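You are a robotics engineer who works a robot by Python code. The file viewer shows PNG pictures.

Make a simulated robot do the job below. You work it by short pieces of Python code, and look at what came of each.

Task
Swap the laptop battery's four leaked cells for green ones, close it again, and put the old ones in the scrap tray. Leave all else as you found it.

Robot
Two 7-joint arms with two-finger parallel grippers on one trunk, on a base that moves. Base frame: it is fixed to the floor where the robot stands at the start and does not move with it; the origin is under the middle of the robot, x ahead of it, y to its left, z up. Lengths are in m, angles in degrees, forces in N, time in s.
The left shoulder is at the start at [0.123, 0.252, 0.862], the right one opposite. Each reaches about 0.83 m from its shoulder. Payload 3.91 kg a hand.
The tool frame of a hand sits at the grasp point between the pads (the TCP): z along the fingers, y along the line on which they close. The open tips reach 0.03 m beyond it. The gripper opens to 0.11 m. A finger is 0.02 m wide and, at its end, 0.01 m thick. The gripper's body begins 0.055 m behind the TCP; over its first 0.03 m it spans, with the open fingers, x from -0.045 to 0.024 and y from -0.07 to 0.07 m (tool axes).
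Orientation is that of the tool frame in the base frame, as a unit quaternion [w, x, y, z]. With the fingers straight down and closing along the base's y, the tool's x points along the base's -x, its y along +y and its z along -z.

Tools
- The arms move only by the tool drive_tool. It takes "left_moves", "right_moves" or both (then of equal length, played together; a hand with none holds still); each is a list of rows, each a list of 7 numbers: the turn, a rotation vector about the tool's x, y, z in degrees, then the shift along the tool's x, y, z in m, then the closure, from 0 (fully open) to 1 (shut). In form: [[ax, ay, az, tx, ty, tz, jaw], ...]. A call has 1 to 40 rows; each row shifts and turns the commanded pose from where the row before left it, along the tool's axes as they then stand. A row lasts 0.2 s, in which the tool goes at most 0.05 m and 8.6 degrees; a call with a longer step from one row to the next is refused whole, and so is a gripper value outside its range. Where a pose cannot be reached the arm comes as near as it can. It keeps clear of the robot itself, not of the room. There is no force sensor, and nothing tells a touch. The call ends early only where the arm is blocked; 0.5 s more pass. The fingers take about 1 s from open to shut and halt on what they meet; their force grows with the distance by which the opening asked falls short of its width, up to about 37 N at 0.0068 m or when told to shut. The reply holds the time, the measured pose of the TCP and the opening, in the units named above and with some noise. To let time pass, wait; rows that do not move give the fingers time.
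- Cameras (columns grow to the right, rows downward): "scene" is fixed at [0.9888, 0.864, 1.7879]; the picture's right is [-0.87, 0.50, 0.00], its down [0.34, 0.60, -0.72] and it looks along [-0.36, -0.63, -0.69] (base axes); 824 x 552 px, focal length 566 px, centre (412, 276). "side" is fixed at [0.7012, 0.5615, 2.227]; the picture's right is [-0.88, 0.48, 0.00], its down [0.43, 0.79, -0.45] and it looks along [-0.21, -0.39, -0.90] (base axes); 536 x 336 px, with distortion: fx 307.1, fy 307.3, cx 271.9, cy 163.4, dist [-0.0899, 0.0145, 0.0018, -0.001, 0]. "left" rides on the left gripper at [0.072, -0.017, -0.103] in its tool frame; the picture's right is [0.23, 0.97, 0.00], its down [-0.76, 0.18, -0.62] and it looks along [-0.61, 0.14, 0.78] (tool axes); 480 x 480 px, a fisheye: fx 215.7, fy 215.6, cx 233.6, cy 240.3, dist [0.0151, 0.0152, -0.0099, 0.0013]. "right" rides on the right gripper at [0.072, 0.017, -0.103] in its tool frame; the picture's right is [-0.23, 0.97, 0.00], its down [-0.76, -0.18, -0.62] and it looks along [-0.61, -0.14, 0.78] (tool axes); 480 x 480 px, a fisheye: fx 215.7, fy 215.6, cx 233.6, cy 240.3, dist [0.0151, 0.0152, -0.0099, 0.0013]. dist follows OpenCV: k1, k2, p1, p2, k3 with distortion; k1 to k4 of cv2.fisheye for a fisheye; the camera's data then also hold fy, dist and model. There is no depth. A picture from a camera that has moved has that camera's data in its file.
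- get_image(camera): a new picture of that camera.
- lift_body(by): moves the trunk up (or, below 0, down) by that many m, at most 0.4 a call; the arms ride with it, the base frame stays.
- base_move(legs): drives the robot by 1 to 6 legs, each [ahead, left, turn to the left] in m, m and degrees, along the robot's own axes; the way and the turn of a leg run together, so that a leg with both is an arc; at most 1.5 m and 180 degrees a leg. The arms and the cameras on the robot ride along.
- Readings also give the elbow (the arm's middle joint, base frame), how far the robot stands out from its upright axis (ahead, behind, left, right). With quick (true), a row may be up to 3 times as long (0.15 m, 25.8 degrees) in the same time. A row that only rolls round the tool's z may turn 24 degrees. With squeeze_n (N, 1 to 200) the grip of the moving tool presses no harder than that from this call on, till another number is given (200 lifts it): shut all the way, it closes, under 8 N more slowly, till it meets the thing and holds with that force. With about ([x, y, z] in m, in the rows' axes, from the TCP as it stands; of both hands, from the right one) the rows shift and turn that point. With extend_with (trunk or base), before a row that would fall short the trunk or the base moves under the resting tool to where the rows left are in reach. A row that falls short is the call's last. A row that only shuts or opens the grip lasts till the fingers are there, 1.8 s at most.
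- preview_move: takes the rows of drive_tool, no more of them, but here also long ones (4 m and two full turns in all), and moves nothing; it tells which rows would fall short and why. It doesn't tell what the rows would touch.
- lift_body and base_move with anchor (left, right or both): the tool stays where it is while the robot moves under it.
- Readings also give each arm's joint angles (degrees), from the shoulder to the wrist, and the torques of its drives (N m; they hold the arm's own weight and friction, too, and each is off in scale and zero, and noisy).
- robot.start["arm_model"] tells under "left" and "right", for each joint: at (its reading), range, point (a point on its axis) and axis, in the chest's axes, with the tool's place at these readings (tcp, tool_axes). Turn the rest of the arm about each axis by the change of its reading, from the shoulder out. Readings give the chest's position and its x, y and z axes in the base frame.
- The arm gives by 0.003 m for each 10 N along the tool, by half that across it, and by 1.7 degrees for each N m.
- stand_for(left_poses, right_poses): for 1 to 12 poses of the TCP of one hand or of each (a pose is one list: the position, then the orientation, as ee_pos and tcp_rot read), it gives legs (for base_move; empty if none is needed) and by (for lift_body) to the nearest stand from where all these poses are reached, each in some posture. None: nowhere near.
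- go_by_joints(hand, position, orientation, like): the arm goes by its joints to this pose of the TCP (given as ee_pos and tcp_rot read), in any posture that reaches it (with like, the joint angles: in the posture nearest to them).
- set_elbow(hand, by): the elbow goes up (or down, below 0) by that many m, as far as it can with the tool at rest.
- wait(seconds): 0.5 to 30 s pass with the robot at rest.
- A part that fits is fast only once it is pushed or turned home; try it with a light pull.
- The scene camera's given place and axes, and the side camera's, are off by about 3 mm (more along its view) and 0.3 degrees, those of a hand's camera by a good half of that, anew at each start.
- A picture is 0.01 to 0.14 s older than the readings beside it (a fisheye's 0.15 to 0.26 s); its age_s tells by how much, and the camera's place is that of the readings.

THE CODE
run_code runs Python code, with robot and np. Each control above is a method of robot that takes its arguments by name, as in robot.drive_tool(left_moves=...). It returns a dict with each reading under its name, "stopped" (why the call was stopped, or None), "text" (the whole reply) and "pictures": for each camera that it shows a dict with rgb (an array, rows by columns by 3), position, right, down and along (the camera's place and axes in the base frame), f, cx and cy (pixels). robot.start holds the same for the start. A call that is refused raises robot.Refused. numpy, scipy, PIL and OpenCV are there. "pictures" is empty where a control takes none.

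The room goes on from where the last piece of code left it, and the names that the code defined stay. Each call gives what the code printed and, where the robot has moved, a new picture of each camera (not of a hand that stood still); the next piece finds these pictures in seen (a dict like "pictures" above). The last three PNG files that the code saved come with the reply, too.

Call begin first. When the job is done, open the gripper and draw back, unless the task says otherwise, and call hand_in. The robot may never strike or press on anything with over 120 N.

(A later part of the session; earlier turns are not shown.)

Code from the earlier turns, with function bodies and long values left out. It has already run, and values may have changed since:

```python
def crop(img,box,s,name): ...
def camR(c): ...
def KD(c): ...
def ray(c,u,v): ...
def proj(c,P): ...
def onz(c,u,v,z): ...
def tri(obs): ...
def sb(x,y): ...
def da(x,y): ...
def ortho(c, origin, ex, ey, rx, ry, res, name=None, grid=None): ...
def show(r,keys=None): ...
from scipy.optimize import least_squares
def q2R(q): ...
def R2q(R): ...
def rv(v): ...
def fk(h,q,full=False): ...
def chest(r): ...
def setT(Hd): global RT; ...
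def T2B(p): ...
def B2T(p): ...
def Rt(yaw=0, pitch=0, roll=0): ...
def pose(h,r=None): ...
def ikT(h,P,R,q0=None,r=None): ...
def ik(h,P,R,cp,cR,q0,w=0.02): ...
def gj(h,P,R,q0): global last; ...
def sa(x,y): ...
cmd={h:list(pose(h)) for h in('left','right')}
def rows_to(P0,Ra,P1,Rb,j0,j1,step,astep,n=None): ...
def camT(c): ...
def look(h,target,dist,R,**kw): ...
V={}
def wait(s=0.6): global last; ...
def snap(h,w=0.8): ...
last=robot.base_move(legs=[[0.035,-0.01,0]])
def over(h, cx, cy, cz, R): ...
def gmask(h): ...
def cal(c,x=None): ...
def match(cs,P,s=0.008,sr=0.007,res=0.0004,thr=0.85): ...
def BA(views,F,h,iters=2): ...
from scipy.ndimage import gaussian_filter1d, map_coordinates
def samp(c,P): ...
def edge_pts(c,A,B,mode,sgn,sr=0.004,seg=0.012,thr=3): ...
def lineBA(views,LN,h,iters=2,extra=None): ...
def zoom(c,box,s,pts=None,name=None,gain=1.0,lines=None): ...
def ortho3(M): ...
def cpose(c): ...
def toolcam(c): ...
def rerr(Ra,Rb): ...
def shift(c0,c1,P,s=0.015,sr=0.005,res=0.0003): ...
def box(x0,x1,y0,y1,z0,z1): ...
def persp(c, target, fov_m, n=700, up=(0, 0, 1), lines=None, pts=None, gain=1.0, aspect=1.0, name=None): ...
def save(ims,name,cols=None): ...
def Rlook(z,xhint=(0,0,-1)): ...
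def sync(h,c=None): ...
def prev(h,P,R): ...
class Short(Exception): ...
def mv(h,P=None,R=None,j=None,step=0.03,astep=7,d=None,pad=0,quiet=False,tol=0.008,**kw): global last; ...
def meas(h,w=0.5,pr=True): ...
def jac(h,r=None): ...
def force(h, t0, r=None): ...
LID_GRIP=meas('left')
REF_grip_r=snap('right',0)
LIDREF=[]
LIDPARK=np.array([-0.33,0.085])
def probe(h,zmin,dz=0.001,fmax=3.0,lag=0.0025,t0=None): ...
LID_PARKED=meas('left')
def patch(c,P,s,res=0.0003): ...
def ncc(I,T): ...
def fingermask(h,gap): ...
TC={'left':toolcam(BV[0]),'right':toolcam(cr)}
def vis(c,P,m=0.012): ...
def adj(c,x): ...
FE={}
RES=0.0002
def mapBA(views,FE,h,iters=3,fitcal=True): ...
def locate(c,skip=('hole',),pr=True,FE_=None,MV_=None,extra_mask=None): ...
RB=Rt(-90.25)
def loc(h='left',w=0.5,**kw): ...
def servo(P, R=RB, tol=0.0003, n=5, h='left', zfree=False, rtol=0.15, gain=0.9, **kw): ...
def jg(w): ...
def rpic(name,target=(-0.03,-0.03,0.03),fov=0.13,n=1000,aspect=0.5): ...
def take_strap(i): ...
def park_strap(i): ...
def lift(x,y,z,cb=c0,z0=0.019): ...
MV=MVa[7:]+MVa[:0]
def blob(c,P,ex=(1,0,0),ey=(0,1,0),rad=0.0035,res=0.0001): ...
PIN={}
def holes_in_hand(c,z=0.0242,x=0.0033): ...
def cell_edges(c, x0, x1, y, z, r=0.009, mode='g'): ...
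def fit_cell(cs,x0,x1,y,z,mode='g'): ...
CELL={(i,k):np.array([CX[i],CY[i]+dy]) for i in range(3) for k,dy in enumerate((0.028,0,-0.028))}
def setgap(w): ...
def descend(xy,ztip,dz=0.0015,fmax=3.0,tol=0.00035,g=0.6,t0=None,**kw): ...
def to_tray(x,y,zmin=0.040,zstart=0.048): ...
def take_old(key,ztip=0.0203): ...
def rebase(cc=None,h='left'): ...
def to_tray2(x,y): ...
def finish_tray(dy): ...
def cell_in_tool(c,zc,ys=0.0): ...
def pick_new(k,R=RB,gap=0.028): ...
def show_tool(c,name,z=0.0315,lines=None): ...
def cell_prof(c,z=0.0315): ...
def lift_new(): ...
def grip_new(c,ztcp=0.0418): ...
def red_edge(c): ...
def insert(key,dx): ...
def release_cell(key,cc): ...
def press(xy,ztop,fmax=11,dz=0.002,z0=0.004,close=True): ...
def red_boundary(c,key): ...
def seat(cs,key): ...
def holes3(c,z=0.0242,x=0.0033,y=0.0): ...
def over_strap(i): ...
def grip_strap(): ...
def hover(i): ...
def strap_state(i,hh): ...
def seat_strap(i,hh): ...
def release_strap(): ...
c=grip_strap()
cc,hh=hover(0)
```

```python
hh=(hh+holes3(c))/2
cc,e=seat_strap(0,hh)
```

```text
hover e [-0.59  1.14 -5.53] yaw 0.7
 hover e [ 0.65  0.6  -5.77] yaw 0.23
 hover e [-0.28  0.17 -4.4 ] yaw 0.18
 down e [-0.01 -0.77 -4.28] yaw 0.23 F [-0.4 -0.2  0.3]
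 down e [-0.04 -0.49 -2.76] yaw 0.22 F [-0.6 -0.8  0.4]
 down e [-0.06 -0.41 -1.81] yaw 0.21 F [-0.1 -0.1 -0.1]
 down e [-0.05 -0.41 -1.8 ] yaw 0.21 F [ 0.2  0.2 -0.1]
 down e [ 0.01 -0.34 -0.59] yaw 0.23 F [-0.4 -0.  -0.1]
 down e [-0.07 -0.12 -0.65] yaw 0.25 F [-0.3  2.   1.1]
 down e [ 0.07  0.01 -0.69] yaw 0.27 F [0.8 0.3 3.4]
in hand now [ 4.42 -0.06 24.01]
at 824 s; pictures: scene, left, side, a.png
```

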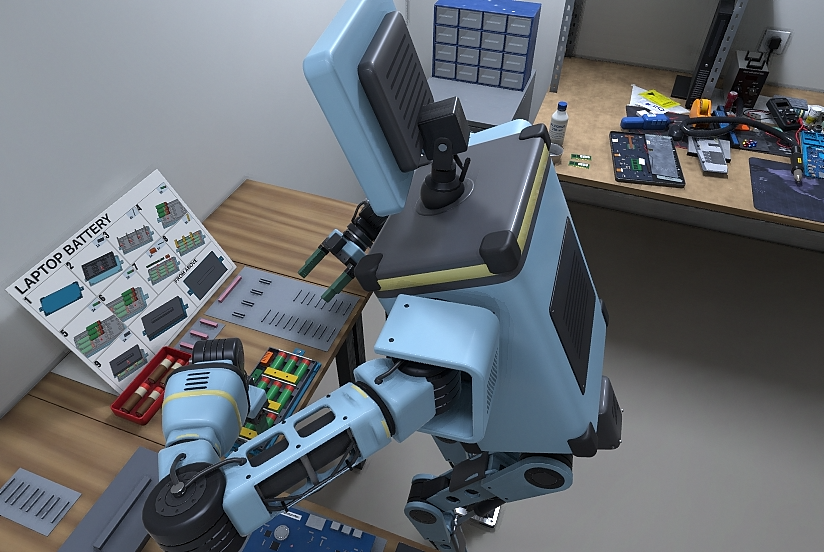

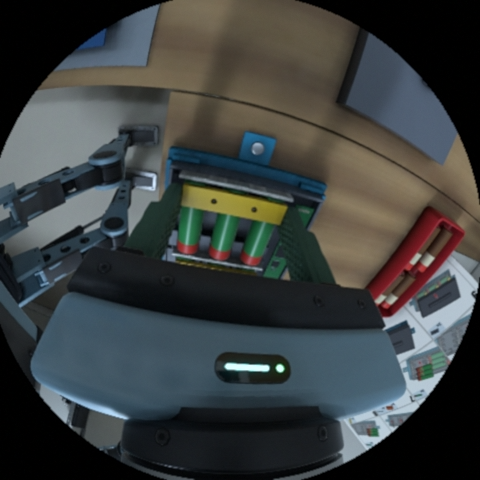

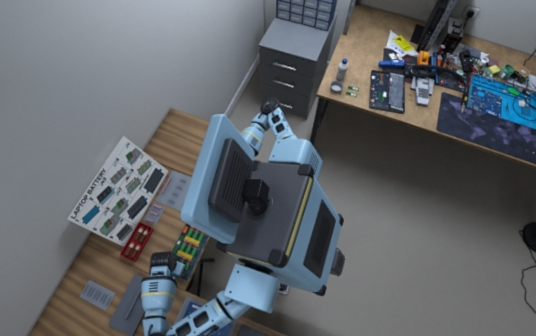

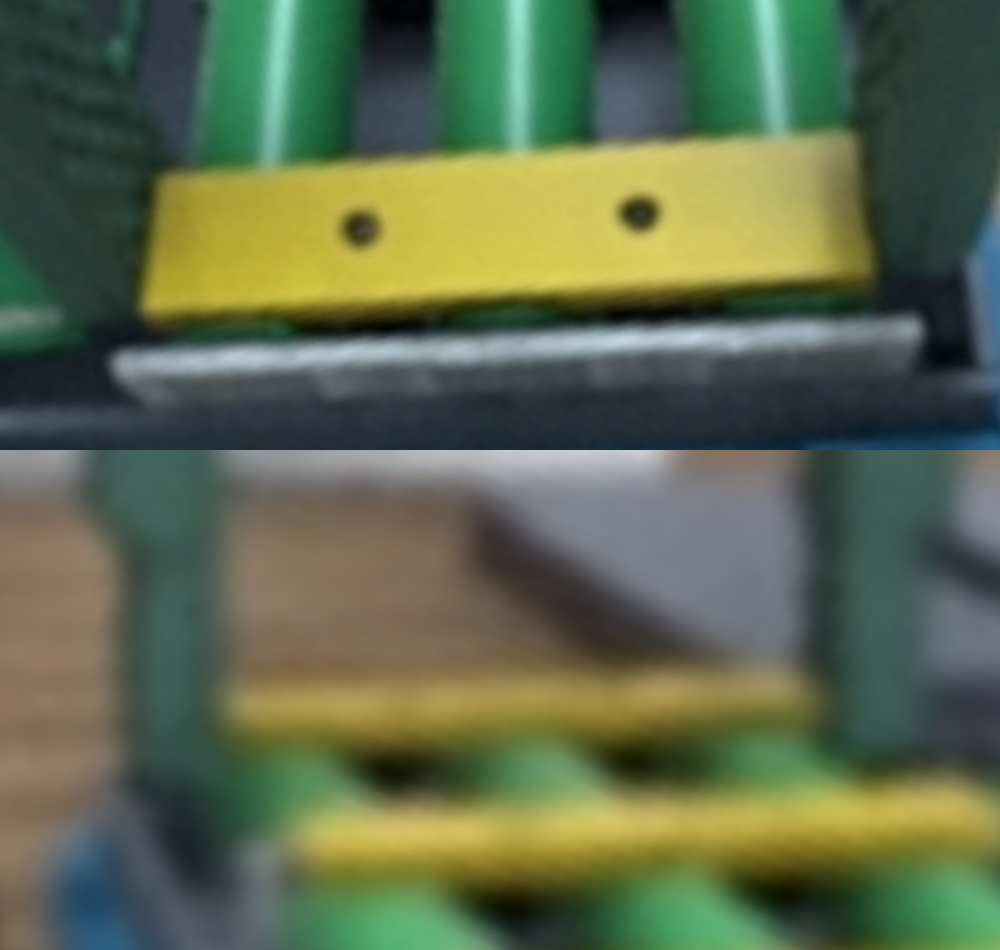

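```python
cc=release_strap()
for i in range(3):
    pm=((PIN[i,0]+PIN[i,1])/2)[:2]
    mv('left',[*pm,0.073],j=1.0,squeeze_n=12,step=0.02,quiet=True);print(i)
    press(pm+[0.002,0],0.0313,fmax=9,dz=0.002,z0=0.003,close=False)
mv('left',d=(0,0,0.015),step=0.008,quiet=True);rebase()
FV3=[]
for (x,y,z,yaw) in [(0.02,-0.03,0.18,-90),(-0.08,-0.045,0.18,-90),(-0.17,-0.045,0.18,-90),(-0.10,-0.04,0.18,0),(-0.035,-0.04,0.18,0)]:
    R_=Rt(yaw);P=over('left',x,y,z,R_)
    mv('left',P,R_,j=0,squeeze_n=200,quiet=True);FV3.append(loc(w=0.8))
for key,P0 in PIN.items():
    o=[(c,*proj(c,blob(c,P0)[0])[0]) for c in FV3 if vis(c,P0,0.004)]
    print(key,((tri(o)[0]-P0)*1000).round(2),len(o))
for key in CELL: print(key,'now',seat(FV3,key))
ortho(FV3[4],(0,0,0.02),[1,0,0],[0,1,0],(-0.165,0.095),(-0.095,0.05),0.0002,'a.png',0.01)
rpic('b.png',(0,-0.02,0.02),0.16,1200,0.6);
```

```text
loc n=16 med 0.16 TCP [-128.21  -30.86   75.75] tip [-128.28  -30.93   42.75] -cmd [-0.52 -0.01 -0.67] rot [-0.11  0.12 -0.09] gap 0.0797
0
  press tip [-128.81  -30.86   32.49] F [-0.9 -0.8  2.7]
  press tip [-128.82  -30.85   32.45] F [-1.1 -1.   5.5]
  press tip [-128.84  -30.84   32.49] F [-2.3 -2.5  9.6]
1
  press tip [-59.75 -29.92  32.71] F [-0.6 -0.3  2.4]
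  press tip [-59.74 -29.91  32.7 ] F [-1.   0.9  3.2]
  press tip [-59.75 -29.91  32.66] F [-4.  -0.8  7.2]
  press tip [-59.73 -29.85  32.63] F [-4.1 -3.3 12.5]
2
  press tip [ 10.98 -32.24  33.07] F [-1.3  0.   0.7]
  press tip [ 11.04 -32.24  32.74] F [-1.1  0.   2.1]
  press tip [ 11.26 -32.07  32.72] F [-3.6 -1.1  5.9]
  press tip [ 11.24 -32.07  32.76] F [-2.4 -1.  10.2]
loc n=12 med 0.05 TCP [ 92.9  -13.03  74.53] tip [ 92.83 -13.21  41.53] -cmd [ 0.9  -0.03 -2.47] rot [-0.3   0.12  0.08] gap 0.11
loc n=21 med 0.09 TCP [ -6.6  -28.12  77.62] tip [ -6.66 -28.19  44.62] -cmd [ 1.4  -0.12  0.62] rot [-0.14  0.1   0.03] gap 0.11
loc n=22 med 0.15 TCP [-97.25 -27.68  75.81] tip [-97.25 -27.73  42.81] -cmd [ 0.75  0.32 -1.19] rot [-0.1  -0.01  0.15] gap 0.11
loc n=26 med 0.17 TCP [-116.88   32.28   75.6 ] tip [-116.78   32.25   42.6 ] -cmd [ 0.12  0.28 -1.4 ] rot [-0.05 -0.17  0.  ] gap 0.11
loc n=29 med 0.07 TCP [-51.03  30.76  76.42] tip [-50.98  30.74  43.43] -cmd [ 0.97 -1.24 -0.58] rot [-0.03 -0.09 -0.07] gap 0.11
(0, 0) [-0.02 -0.07  0.  ] 4
(0, 1) [ 0.02 -0.08 -0.1 ] 4
(1, 0) [ 0.42  0.15 -0.04] 4
(1, 1) [0.43 0.15 0.07] 4
(2, 0) [ 0.45 -0.1   0.02] 4
(2, 1) [0.36 0.02 0.01] 4
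(0, 0) now (array([-85.5 ,  -1.02]), 4)
(0, 1) now (array([-85.66,  -0.78]), 4)
(0, 2) now (array([-85.78,  -0.75]), 4)
(1, 0) now (array([-15.01,  -0.82]), 4)
(1, 1) now (array([-15.11,  -0.9 ]), 4)
(1, 2) now (array([-15.25,  -1.  ]), 4)
(2, 0) now (array([55.48, -0.94]), 4)
(2, 1) now (array([55.27, -0.68]), 3)
(2, 2) now (array([55.13, -0.7 ]), 3)
at 866 s; pictures: scene, left, side, a.png, b.png
```

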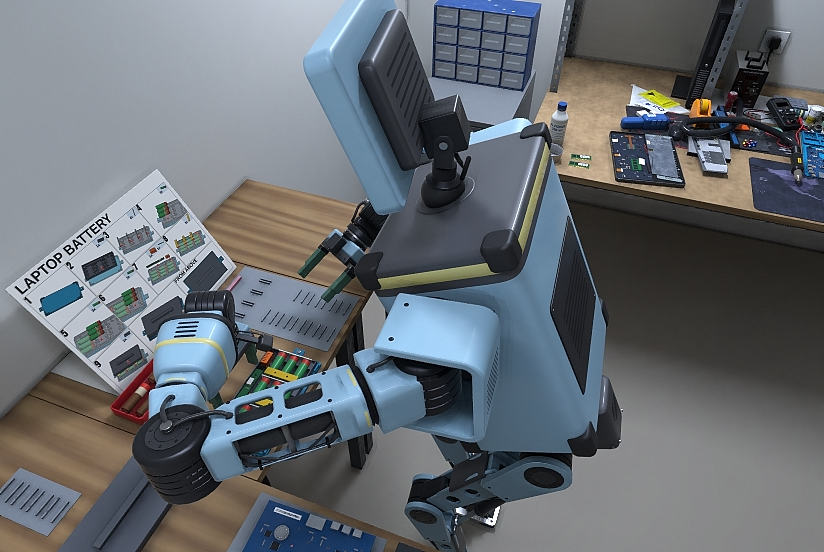

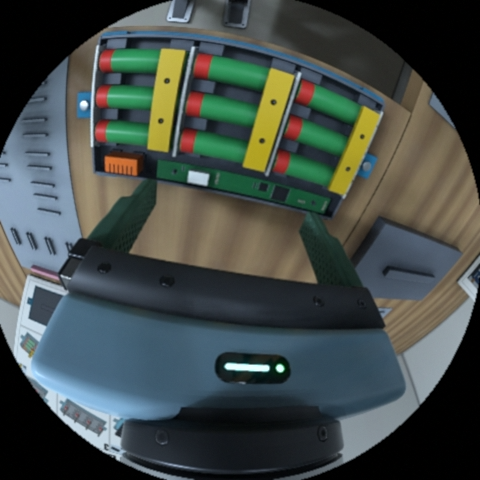

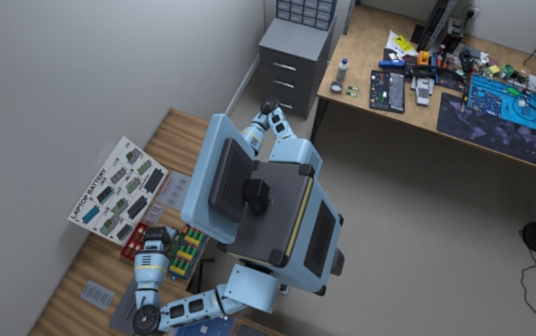

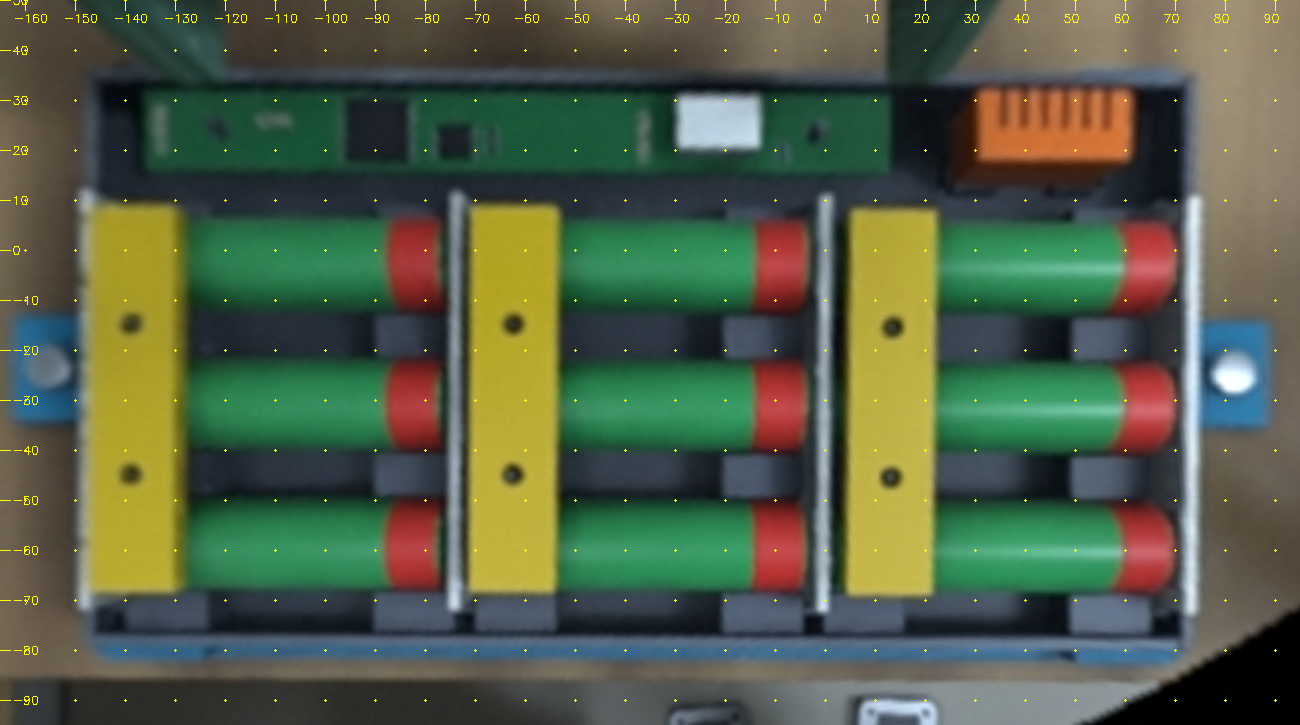

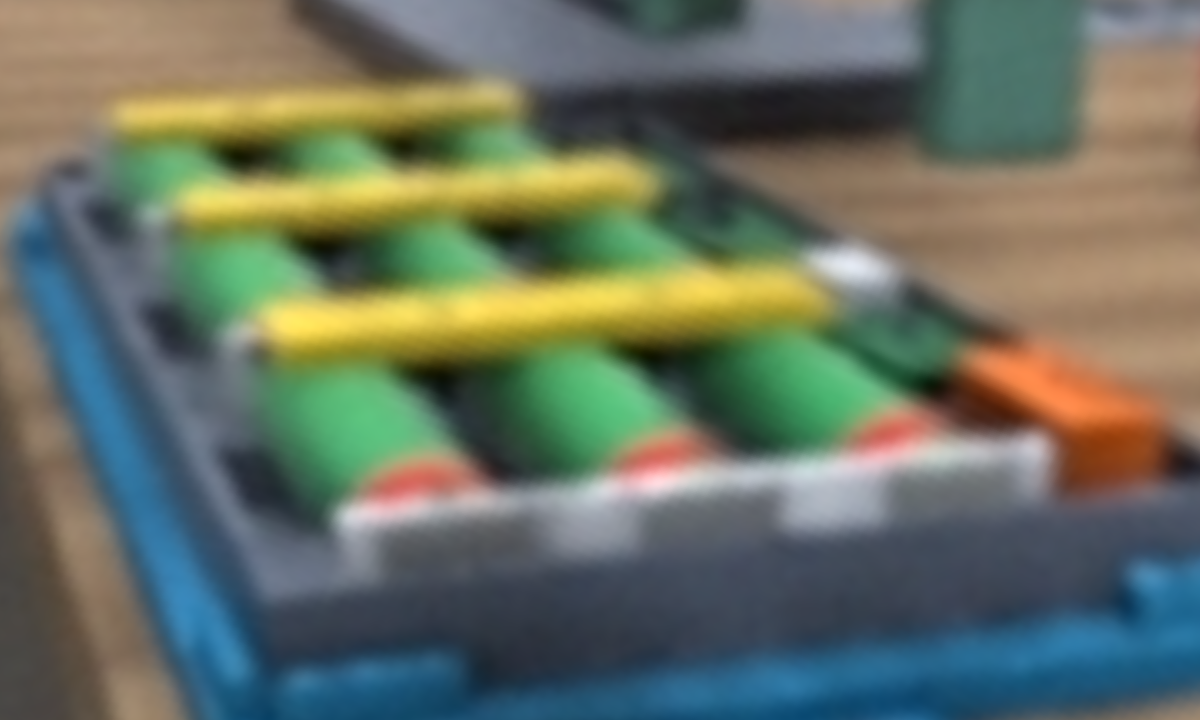

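```python
TABS={k:FE[k] for k in('tabL1','tabL2','tabR1','tabR2','screwL')}
def lid_edges(c,z=0.030):
    # lid's top edges in the tool frame: left edge (tool x), front and back edges (tool y) at several places
    t=dict(TC['left']);t['rgb']=c['rgb'];out={}
    def e(P0,n,tdir,sig):
        g=np.arange(-0.005,0.005,0.00005);P=np.array(P0)+g[None,:,None]*np.array(n)+np.linspace(-0.008,0.008,17)[:,None,None]*np.array(tdir)
        I=samp(t,P).mean(0);s=(I[:,2]-I[:,0])/(I.mean(1)+10);d=-gaussian_filter1d(s,12,order=1);return g[30+d[30:-30].argmax()]
    out['L']=[(0.112+e((0.112,y,z),(1,0,0),(0,1,0),0))*1000 for y in(-0.045,-0.03,0.03,0.045)]
    out['B']=[(0.0595+e((x,0.0595,z),(0,1,0),(1,0,0),0))*1000 for x in(0.095,0.07,0.045,0.02)]
    out['F']=[-(0.0595+e((x,-0.0595,z),(0,-1,0),(1,0,0),0))*1000 for x in(0.095,0.07,0.045,0.02,-0.01,-0.03)]
    return {k:np.round(v,2) for k,v in out.items()}
print(lid_edges(LID_GRIP));print(lid_edges(LIDREF[0][0]));print(lid_edges(LID_PARKED))
for c in (LID_GRIP,LIDREF[0][0],LIDREF[1][0]): LG=locate(c,FE_=TABS)
LG=locate(LID_GRIP,FE_=TABS)
a=ortho(LG,(0,0,0.035),[1,0,0],[0,1,0],(-0.17,0.09),(-0.09,0.045),0.0002,None,0.01)
b=ortho(FV3[4],(0,0,0.022),[1,0,0],[0,1,0],(-0.17,0.09),(-0.09,0.045),0.0002,None,0.01)
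save([a,np.clip(b*1.7,0,255).astype(np.uint8)],'a.png',1)
```

```text
{'L': array([113.4 , 113.25, 113.1 , 112.85]), 'B': array([59.25, 59.  , 59.  , 58.85]), 'F': array([-59.95, -59.6 , -59.9 , -59.4 , -59.6 , -59.8 ])}
{'L': array([113.2 , 113.15, 113.05, 112.8 ]), 'B': array([58.95, 58.85, 58.9 , 58.85]), 'F': array([-60.15, -59.7 , -60.  , -59.55, -59.55, -59.8 ])}
{'L': array([113.1 , 113.  , 113.05, 112.95]), 'B': array([59.05, 58.95, 59.15, 58.85]), 'F': array([-59.7 , -59.65, -59.85, -59.75, -59.7 , -59.85])}
few features ['tabL1', 'screwL']
loc n=3 med 0.08 TCP [-36.69 -21.92  77.19] tip [-36.71 -21.69  44.19] -cmd [-0.69 -0.12 -0.81] rot [ 0.4   0.03 -0.12] gap 0.0131
loc n=3 med 0.24 TCP [-37.72 -21.86  85.84] tip [-37.64 -21.68  52.84] -cmd [-1.72 -0.06 -0.16] rot [ 0.31 -0.13 -0.04] gap 0.0131
few features ['tabL1', 'screwL']
at 866 s; pictures: a.png
```

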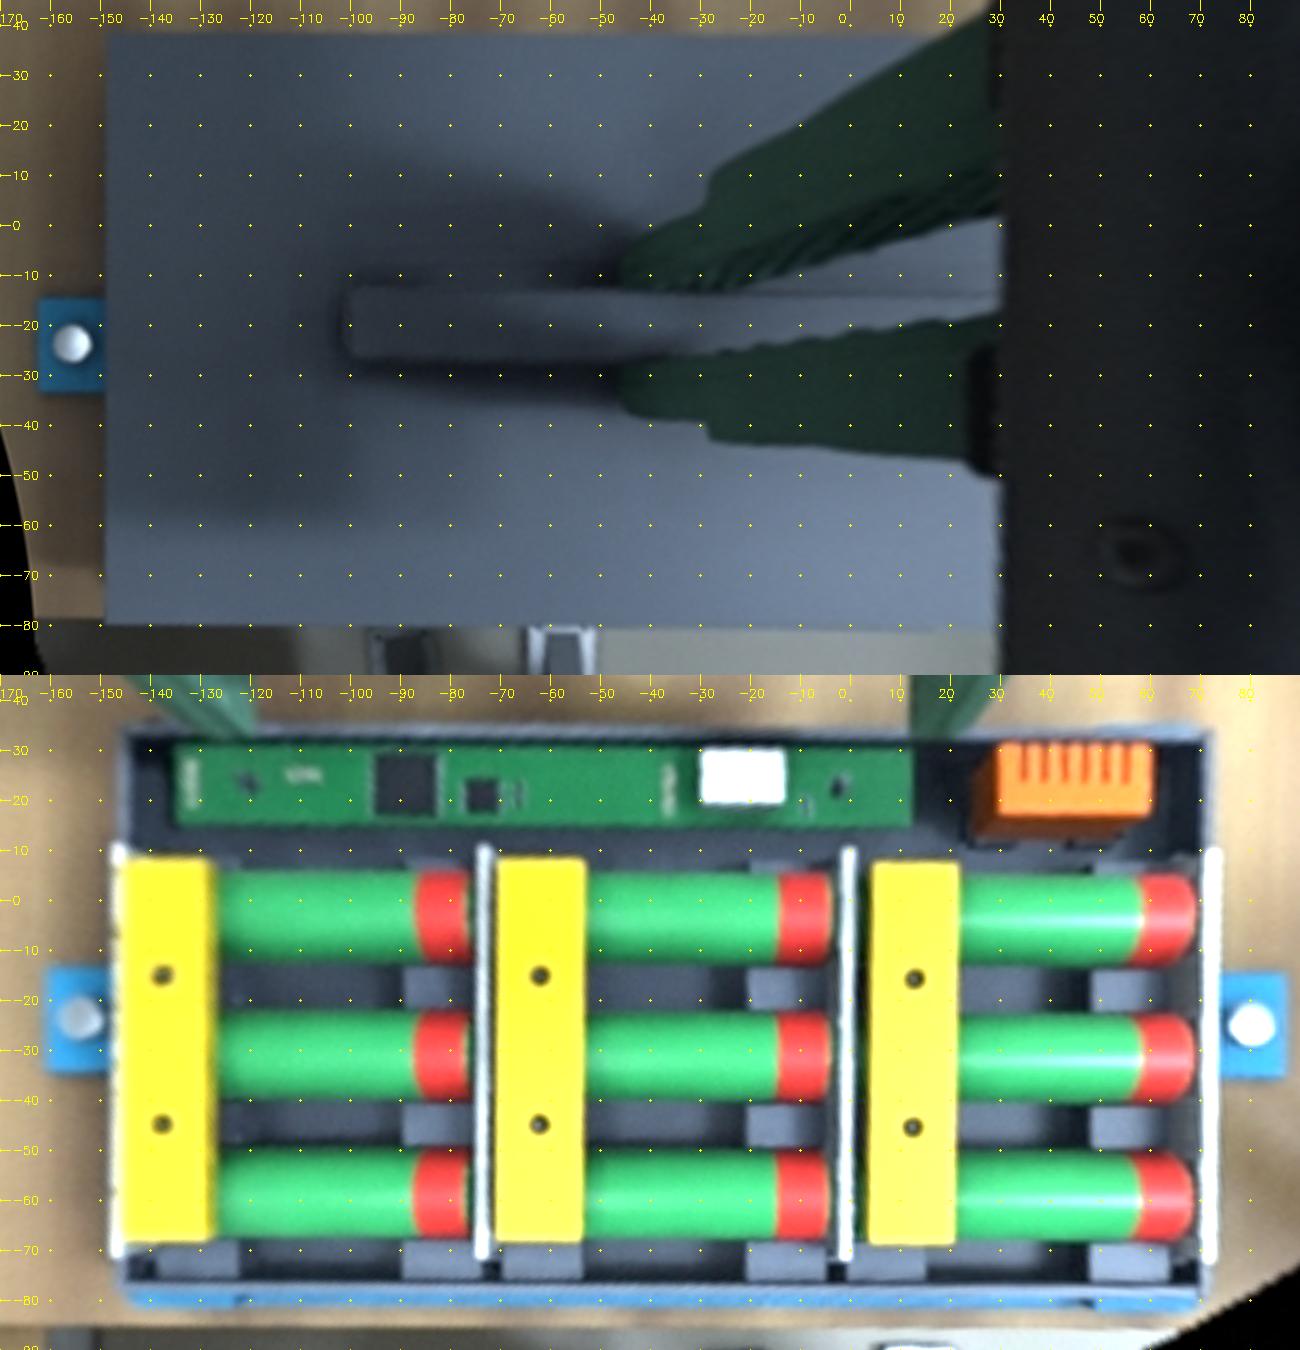

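```python
def wedge(c,P0,n,tdir):
    g=np.arange(-0.005,0.005,0.00005);P=np.array(P0)+g[None,:,None]*np.array(n)+np.linspace(-0.008,0.008,17)[:,None,None]*np.array(tdir)
    I=samp(c,P).mean(0);s=(I[:,2]-I[:,0])/(I.mean(1)+10);d=-gaussian_filter1d(s,12,order=1);return (np.array(P0)+g[30+d[30:-30].argmax()]*np.array(n))*1000
ca=locate(V['a'],FE_=TABS)
for y in(-0.06,-0.045,0.005,0.02): print(wedge(ca,(-0.148,y,0.035),(-1,0,0),(0,1,0))[0].round(2),wedge(ca,(0.076,y,0.035),(1,0,0),(0,1,0))[0].round(2))
for x in(-0.13,-0.08,0.0,0.06): print(wedge(ca,(x,-0.081,0.035),(0,-1,0),(1,0,0))[1].round(2),wedge(ca,(x,0.037,0.035),(0,1,0),(1,0,0))[1].round(2))
mv('left',[-0.15,0.05,0.10],RB,j=0.78,quiet=True)
mv('left',[*LIDPARK,0.10],step=0.03,quiet=True)
mv('left',[*LIDPARK,0.062],step=0.007,quiet=True);c=meas('left')
e=np.array([-0.3305,0.0849])-c['p'][:2]
mv('left',d=(e[0]*0.7,e[1]*0.7,0.052-c['p'][2]),step=0.003,quiet=True);c=meas('left');print(lid_edges(c,c['p'][2]-0.0175))
```

```text
loc n=4 med 0.07 TCP [-36.52  49.93 160.27] tip [-36.51  49.86 127.27] -cmd [-1.52 -0.07  0.27] rot [-0.13 -0.01  0.14] gap 0.11
-151.3 75.0
-151.15 75.1
-150.8 75.4
-150.65 75.5
-82.2 38.2
-81.9 37.9
-81.95 37.8
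-82.3 37.6
left meas [-329.2   84.4   61.9] -cmd [ 0.8 -0.6 -0.1] rot [ 0.03  0.08 -0.23] gap 0.0242 tq [10.2, 1.28, 5.5, -0.13, -0.05, -0.01, 0.11]
left meas [-329.9   85.1   51. ] -cmd [ 1.1 -0.3 -1. ] rot [-0.07  0.08 -0.21] gap 0.0242 tq [10.2, 1.38, 5.41, -0.05, -0.03, -0.01, 0.1]
{'L': array([113.75, 113.75, 114.15, 114.3 ]), 'B': array([58.35, 58.45, 58.8 , 58.75]), 'F': array([-60.15, -59.95, -60.  , -59.75, -59.55, -59.65])}
at 874 s; pictures: scene, left, side
```

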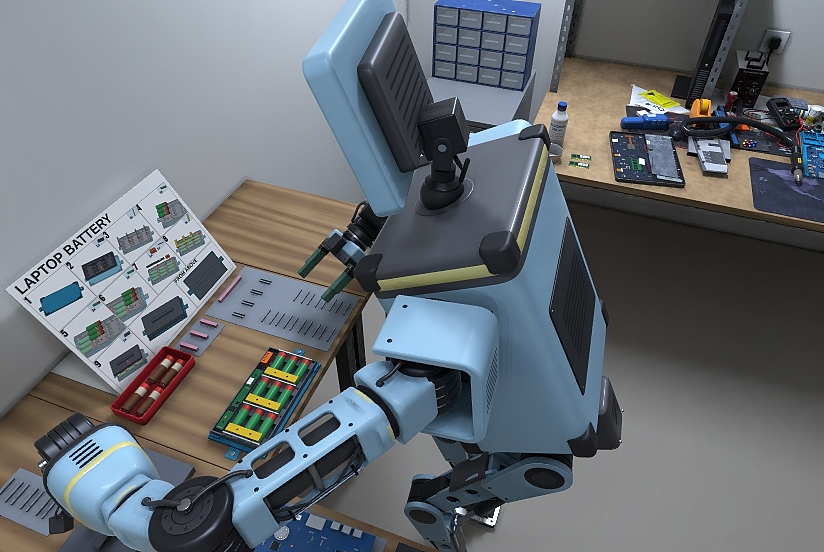

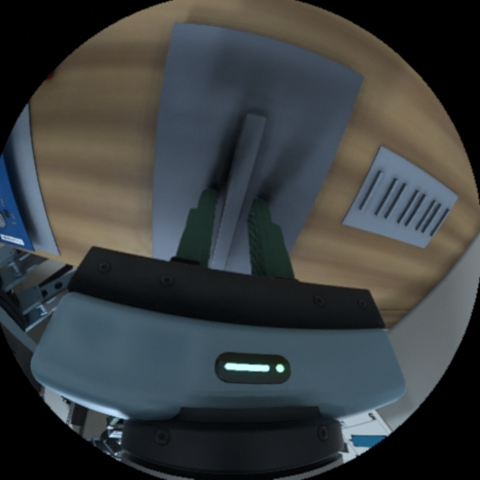

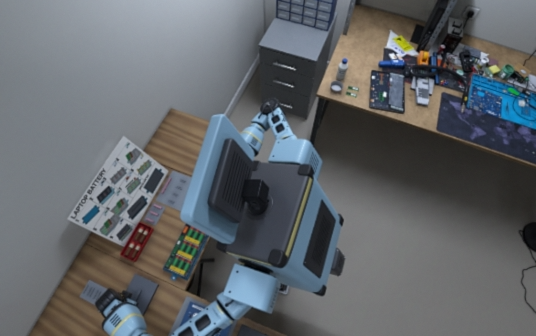

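```python
c=probe('left',0.044,0.001,1.3)
mv('left',d=(0,0,0.001),quiet=True)
mv('left',j=1.0,squeeze_n=200,quiet=True);c=meas('left');print(lid_edges(c))
mv('left',d=(0,0,0.01),step=0.003,quiet=True)
mv('left',[*LIDPARK,0.115],step=0.012,quiet=True);c=meas('left');print(lid_edges(c))
mv('left',[-0.036,-0.0219,0.115],Rt(-90.3),step=0.02,quiet=True)
mv('left',[-0.036,-0.0219,0.088],step=0.005,quiet=True);c=meas('left',0.8);print(lid_edges(c))
cc=locate(c,FE_=TABS)
rpic('a.png',(0.02,-0.02,0.03),0.2,1200,0.5);
```

```text
cmd z 51.1 meas [-329.1   85.5   49.6] F [-0.4 -1.   1.2]
cmd z 50.1 meas [-329.1   86.    50.2] F [-0.1 -0.1  0.4]
cmd z 49.1 meas [-329.9   86.1   48.3] F [ 0.1 -0.  -0.1]
cmd z 48.1 meas [-329.2   85.3   47.8] F [-0.3 -1.3  1.7]
left meas [-329.5   85.7   49.6] -cmd [1.4 0.3 0.5] rot [-0.05  0.04 -0.14] gap 0.0133 tq [10.11, 0.96, 5.33, -0.32, -0.02, -0.01, 0.09]
{'L': array([113.35, 113.4 , 113.8 , 113.9 ]), 'B': array([57.6 , 57.75, 58.1 , 58.05]), 'F': array([-59.45, -59.2 , -59.25, -59.05, -58.8 , -58.95])}
left meas [-329.6   85.8  114.5] -cmd [ 0.4  0.8 -0.5] rot [-0.12 -0.02 -0.11] gap 0.0133 tq [10.05, -0.13, 5.68, -0.23, -0.05, 0.0, 0.11]
{'L': array([113.  , 113.15, 113.7 , 113.75]), 'B': array([57.4, 57.7, 57.8, 57.9]), 'F': array([-59.1 , -59.1 , -58.9 , -58.65, -58.5 , -58.7 ])}
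left meas [-32.1 -22.5  86.1] -cmd [ 3.9 -0.6 -1.9] rot [-0.19  0.06 -0.11] gap 0.0133 tq [10.0, 0.34, 5.43, 0.69, 0.0, -0.01, 0.08]
{'L': array([113.3 , 113.45, 113.75, 113.7 ]), 'B': array([57.5 , 57.55, 57.85, 58.  ]), 'F': array([-59.8 , -59.3 , -59.55, -58.8 , -58.75, -58.8 ])}
loc n=3 med 0.05 TCP [-33.78 -23.08  86.7 ] tip [-33.83 -23.19  53.7 ] -cmd [ 2.22 -1.18 -1.3 ] rot [-0.19  0.08 -0.11] gap 0.0133
at 889 s; pictures: scene, left, side, a.png
```

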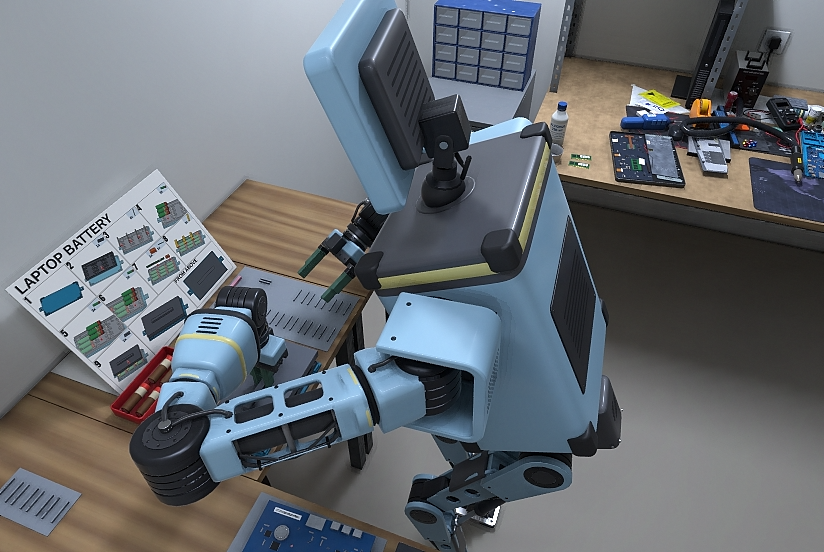

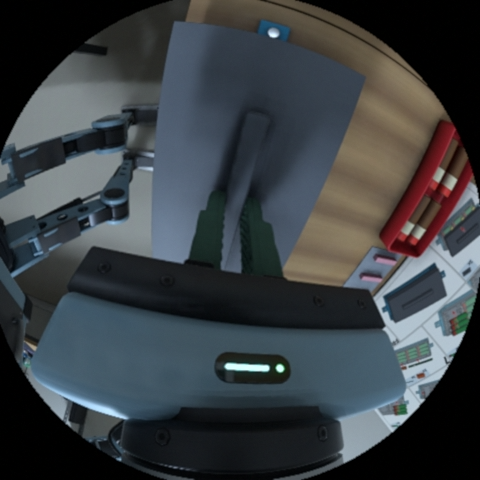

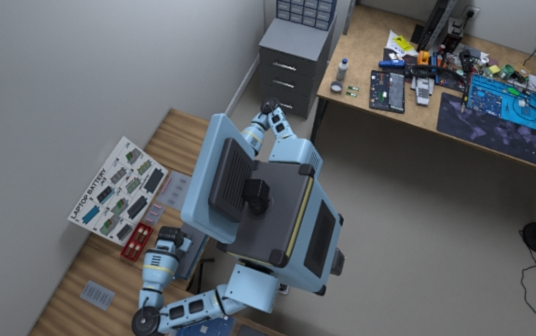

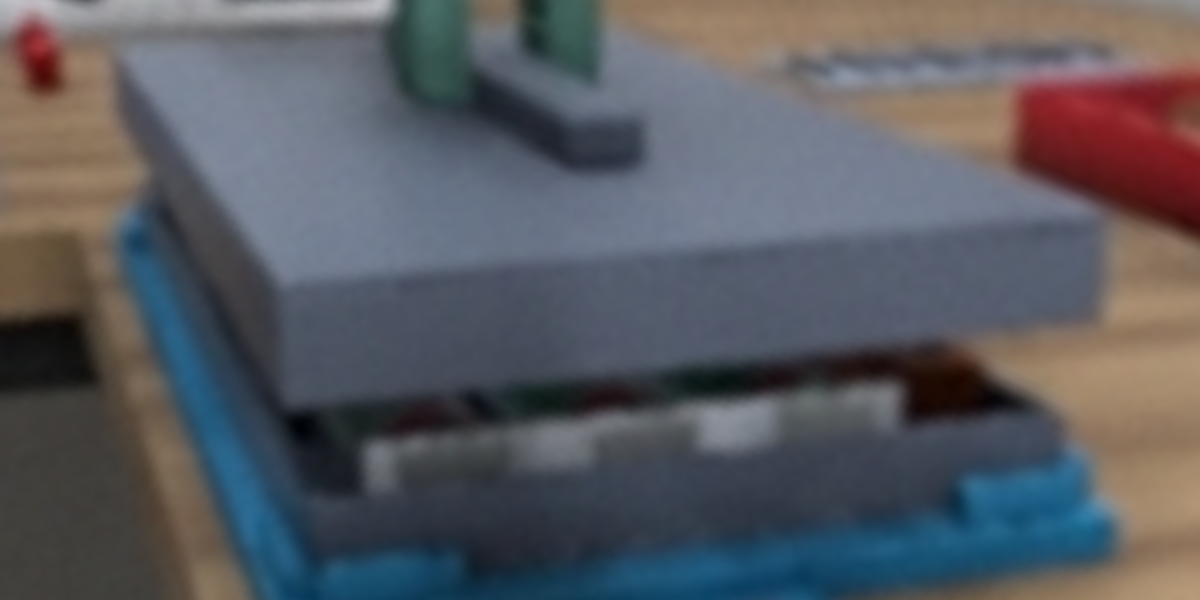

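```python
def locate2(c):
    c0=cal(c);x=np.zeros(6)
    for it in range(2):
        cc=adj(c0,x);P3=[];UV=[]
        for k,s in (('tabL1',0.005),('tabL2',0.005),('screwL',0.005)):
            P=FE[k][0];u=(cc['position']-P)/np.linalg.norm(cc['position']-P)
            ok=[m for m in MV if vis(m,P,s)];ref=max(ok,key=lambda m:u@(m['position']-P)/np.linalg.norm(m['position']-P))
            d,sc=ncc(patch(cc,P,s+0.003,RES),patch(ref,P,s,RES))
            if sc>0.8: P3.append(P);UV.append(proj(cc,P+d*RES)[0])
        P3=np.array(P3);UV=np.array(UV)
        s_=least_squares(lambda x:np.r_[(proj(adj(c0,x),P3)-UV).ravel()/0.2,x[:3]/0.0006,x[3:]/0.0008],x,loss='soft_l1',x_scale=0.001);x=s_.x
    cc=adj(c0,x);tc=TC['left'];R_=ortho3(camR(cc))@ortho3(camR(tc)).T;cc['P']=cc['position']-R_@tc['position'];cc['R']=R_;cc['n']=len(P3);return cc
def lid_inhand(c):
    E=lid_edges(c);xs=np.array([95,70,45,20,-10,-30.])
    w=(E['B']-E['F'][:4]).mean();sc=118.9/w;z=(30+103.9)*sc-103.9
    E=lid_edges(c,z/1000)
    yaw=np.mean([np.polyfit(xs[:4],E['B'],1)[0],np.polyfit(xs,E['F'],1)[0],-np.polyfit([-45,-30,30,45],E['L'],1)[0]])
    return np.array([E['L'].mean()-112.15,0,z])/1000,yaw
def lid_pose(c,ih=None):
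    cc=locate2(c);p,yaw=ih or lid_inhand(c)
    W=cc['P']+cc['R']@p;ex=cc['R']@np.array([-np.cos(yaw),-np.sin(yaw),0])
    return W,np.degrees(np.arctan2(ex[1],ex[0])),cc
for x in (LID_GRIP,LIDREF[0][0],LIDREF[1][0],c):
    W,yw,cc=lid_pose(x);print(lid_inhand(x),(W*1000).round(2),round(yw,2),cc['n'],rerr(cc['R'],Rt(-90)))
```

```text
(array([0.0011, 0.    , 0.0302]), np.float64(0.0028262443438913996)) [-38.19 -22.23  35.58] -0.21 3 [ 0.44 -0.23 -0.05]
(array([0.0009, 0.    , 0.0302]), np.float64(0.0005544243338362646)) [-37.65 -21.76  46.98] -0.15 3 [ 0.4   0.03 -0.12]
(array([0.0009, 0.    , 0.0302]), np.float64(1.6591251885677942e-05)) [-38.54 -21.75  55.61] -0.04 3 [ 0.31 -0.13 -0.04]
(array([0.002 , 0.    , 0.0321]), np.float64(-0.006705618401206766)) [-35.82 -23.21  54.59] -0.03 3 [-0.19  0.08 -0.41]
at 889 s; pictures: none, as the robot has not moved
```

```python
IH=lid_inhand(c);TGT=np.array([-0.0380,-0.0221,0.0356]);TY=-0.25
def lid_state():
    c=meas('left',0.5,pr=False);W,yw,cc=lid_pose(c,IH);return TGT-W,TY-yw,cc
for n in range(9):
    e,ey,cc=lid_state();print('hover e',(e*1000).round(2),'yaw',round(ey,2),'tilt',rerr(cc['R'],RB)[:2],cc['n'])
    zt=-0.015 if n==0 else (-0.010 if n==1 else -0.0065)
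    if n>2 and np.abs(e[:2]).max()<0.00035 and abs(ey)<0.15 and abs(e[2]-zt)<0.0012: break
    R_=rv([0,0,np.radians(ey*0.7)])@cmd['left'][1] if abs(ey)>0.12 else None
    mv('left',None,R_,d=(e[0]*0.6,e[1]*0.6,(e[2]-zt)*0.8),step=0.002,quiet=True)
t0=last['left_joint torques']
for n in range(14):
    mv('left',d=(e[0]*0.4,e[1]*0.4,-0.001),quiet=True)
    e,ey,cc=lid_state();F=force('left',t0);print(' down e',(e*1000).round(2),'yaw',round(ey,2),'F',F.round(1))
    if F[2]>4: break
print(lid_inhand(cc))
save([persp(REF_grip_r,(0.02,-0.02,0.03),0.2,1200,gain=1.4,aspect=0.5),rpic(None,(0.02,-0.02,0.03),0.2,1200,0.5)],'a.png',1)
```

```text
hover e [ -2.15   1.09 -19.01] yaw -0.23 tilt [-0.19  0.08] 3
hover e [  0.12  -0.51 -16.15] yaw -0.2 tilt [-0.1   0.02] 3
hover e [  1.19  -0.23 -10.88] yaw -0.22 tilt [-0.18  0.01] 3
hover e [ 0.05  0.34 -7.8 ] yaw 0.29 tilt [-0.12  0.03] 3
hover e [-1.23 -0.06 -8.29] yaw -0.26 tilt [-0.05  0.06] 3
hover e [-0.96  0.01 -5.82] yaw 0.29 tilt [-0.07  0.06] 3
hover e [ 0.6  -0.66 -5.18] yaw -0.2 tilt [-0.12 -0.06] 3
hover e [ 0.11  0.17 -6.73] yaw -0.15 tilt [-0.11  0.05] 3
hover e [ 0.05 -0.07 -6.94] yaw 0.21 tilt [-0.01  0.04] 3
 down e [-1.38  0.62 -5.93] yaw 0.31 F [ 0.2  0.1 -0.2]
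 down e [-0.03  0.07 -4.25] yaw 0.33 F [0.2 0.3 0.3]
 down e [-0.06  0.12 -4.24] yaw 0.34 F [0.  0.1 0.1]
 down e [-0.06 -0.43 -4.24] yaw 0.25 F [ 0.9 -1.4  2.1]
 down e [ 0.04 -0.47 -4.23] yaw 0.23 F [1.8 0.2 3. ]
 down e [ 0.11 -0.45 -4.21] yaw 0.22 F [1.9 0.3 4.5]
(array([0.0021, 0.    , 0.0319]), np.float64(-0.004595022624434455))
at 904 s; pictures: scene, left, side, a.png
```

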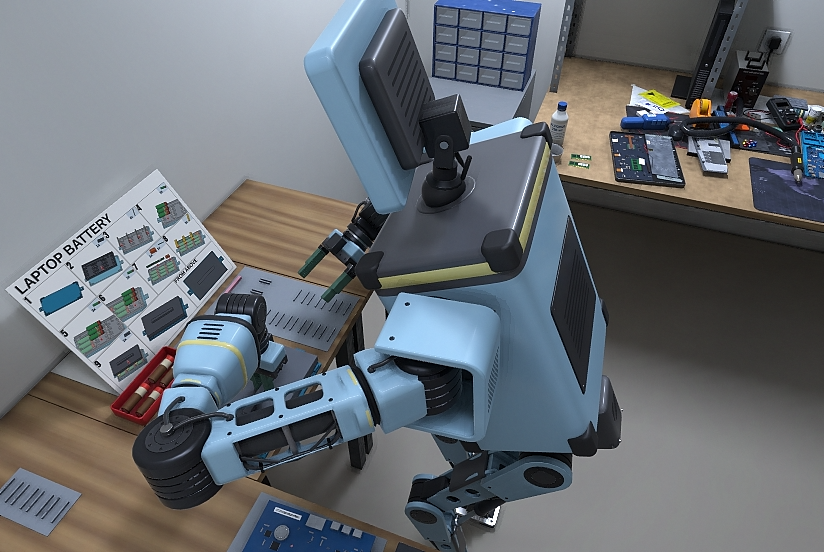

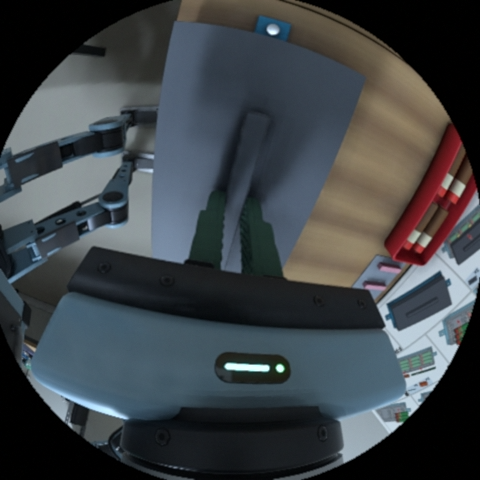

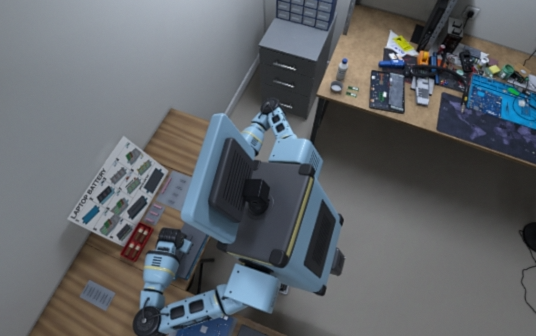

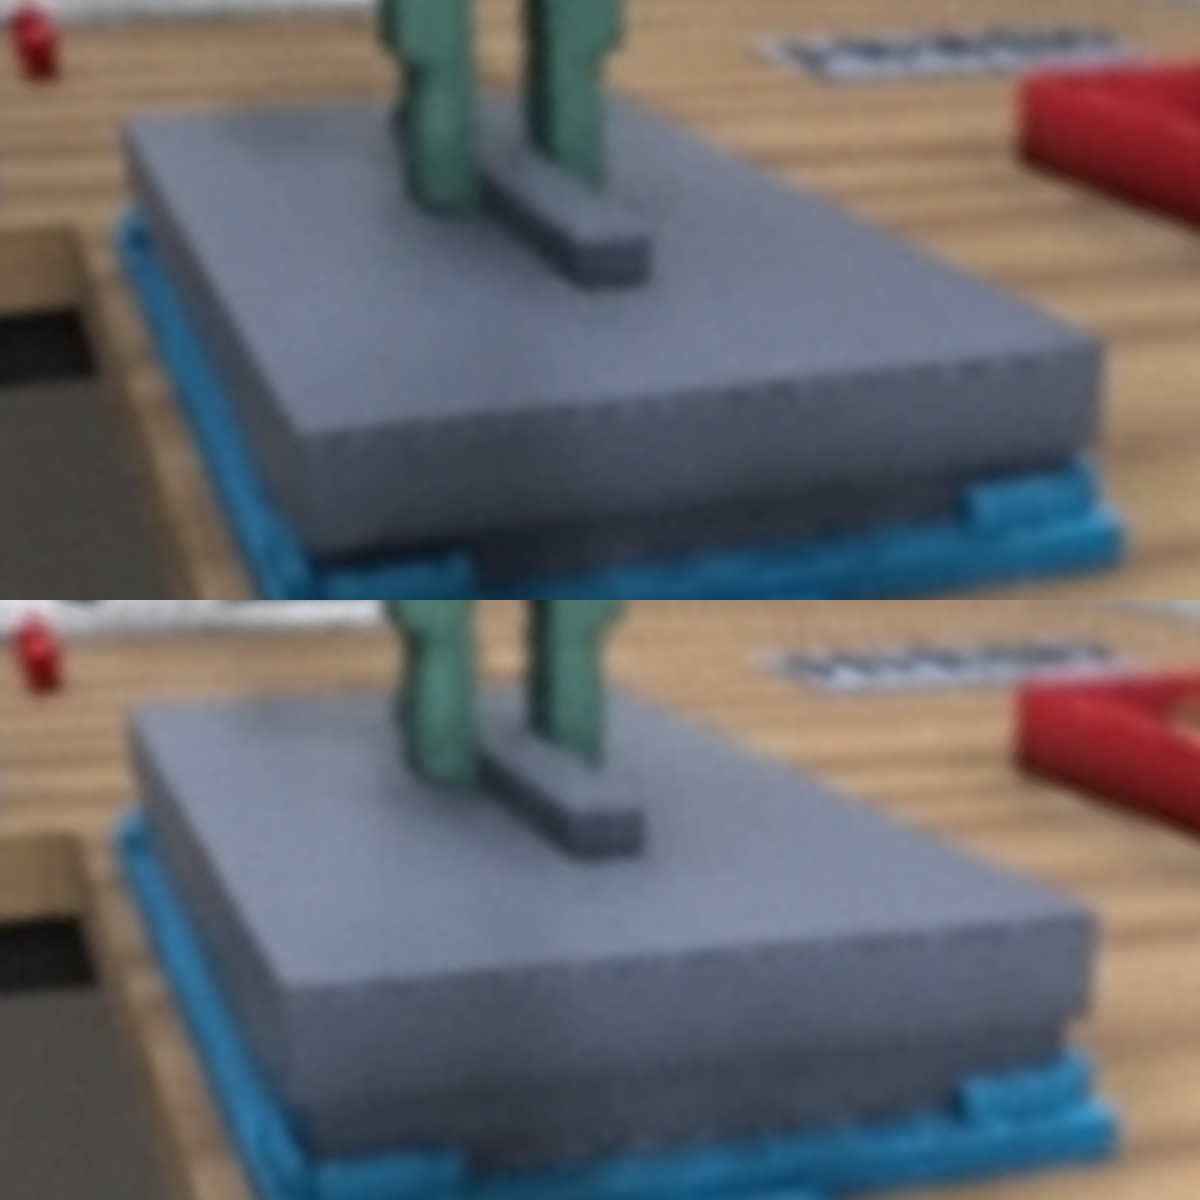

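```python
def try_lid(tx,ty,tyaw):
    global TGT,TY
    TGT=np.array([tx,ty,0.0356]);TY=tyaw
    for n in range(10):
        e,ey,cc=lid_state();print('hover e',(e*1000).round(2),'yaw',round(ey,2))
        zt=-0.0056
        if np.abs(e[:2]).max()<0.0003 and abs(ey)<0.12 and abs(e[2]-zt)<0.001: break
        R_=rv([0,0,np.radians(ey*0.4)])@cmd['left'][1] if abs(ey)>0.1 else None
        mv('left',None,R_,d=(e[0]*0.5,e[1]*0.5,(e[2]-zt)*0.6),step=0.002,quiet=True)
    t0=last['left_joint torques']
    for n in range(12):
        mv('left',d=(e[0]*0.3,e[1]*0.3,-0.001),quiet=True)
        e,ey,cc=lid_state();F=force('left',t0);print(' down e',(e*1000).round(2),'yaw',round(ey,2),'F',F.round(1))
        if F[2]>3: break
    save([persp(REF_grip_r,(0.02,-0.02,0.03),0.2,1200,gain=1.4,aspect=0.5),rpic(None,(0.02,-0.02,0.03),0.2,1200,0.5)],'a.png',1)
    return cc
mv('left',d=(0,0,0.005),step=0.002,quiet=True)
IH=(IH[0],-0.0055)
cc=try_lid(-0.0373,-0.0221,-0.27)
```

```text
hover e [ 2.02  0.82 -7.2 ] yaw 0.34
hover e [ 0.7   0.33 -5.45] yaw -0.16
hover e [-0.16  0.3  -5.7 ] yaw -0.08
hover e [-0.13  0.41 -5.58] yaw -0.08
hover e [-0.12  0.37 -5.58] yaw -0.08
hover e [ 0.39 -0.88 -5.05] yaw -0.17
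hover e [ 0.3  -1.12 -6.02] yaw -0.28
hover e [ 0.04 -0.15 -5.49] yaw 0.24
hover e [-0.01 -0.16 -5.36] yaw 0.24
hover e [-0.06  0.95 -4.51] yaw -0.22
 down e [-0.1   0.99 -4.26] yaw -0.18 F [-1.5 -0.6  1.4]
 down e [-0.15  0.14 -5.33] yaw -0.2 F [-0.8 -0.3  1. ]
 down e [ 0.13 -0.04 -2.71] yaw -0.23 F [-0.8 -0.6  1. ]
 down e [ 0.17 -0.11 -2.36] yaw -0.23 F [-1.4 -1.1  2.3]
 down e [ 0.11  0.09 -2.44] yaw -0.16 F [-1.5 -0.7  1.7]
 down e [ 0.07 -0.12 -0.35] yaw -0.17 F [-0.2 -0.5  1.1]
 down e [-0.26  0.24 -1.96] yaw -0.23 F [-0.6 -4.   3.5]
at 921 s; pictures: scene, left, side, a.png
```

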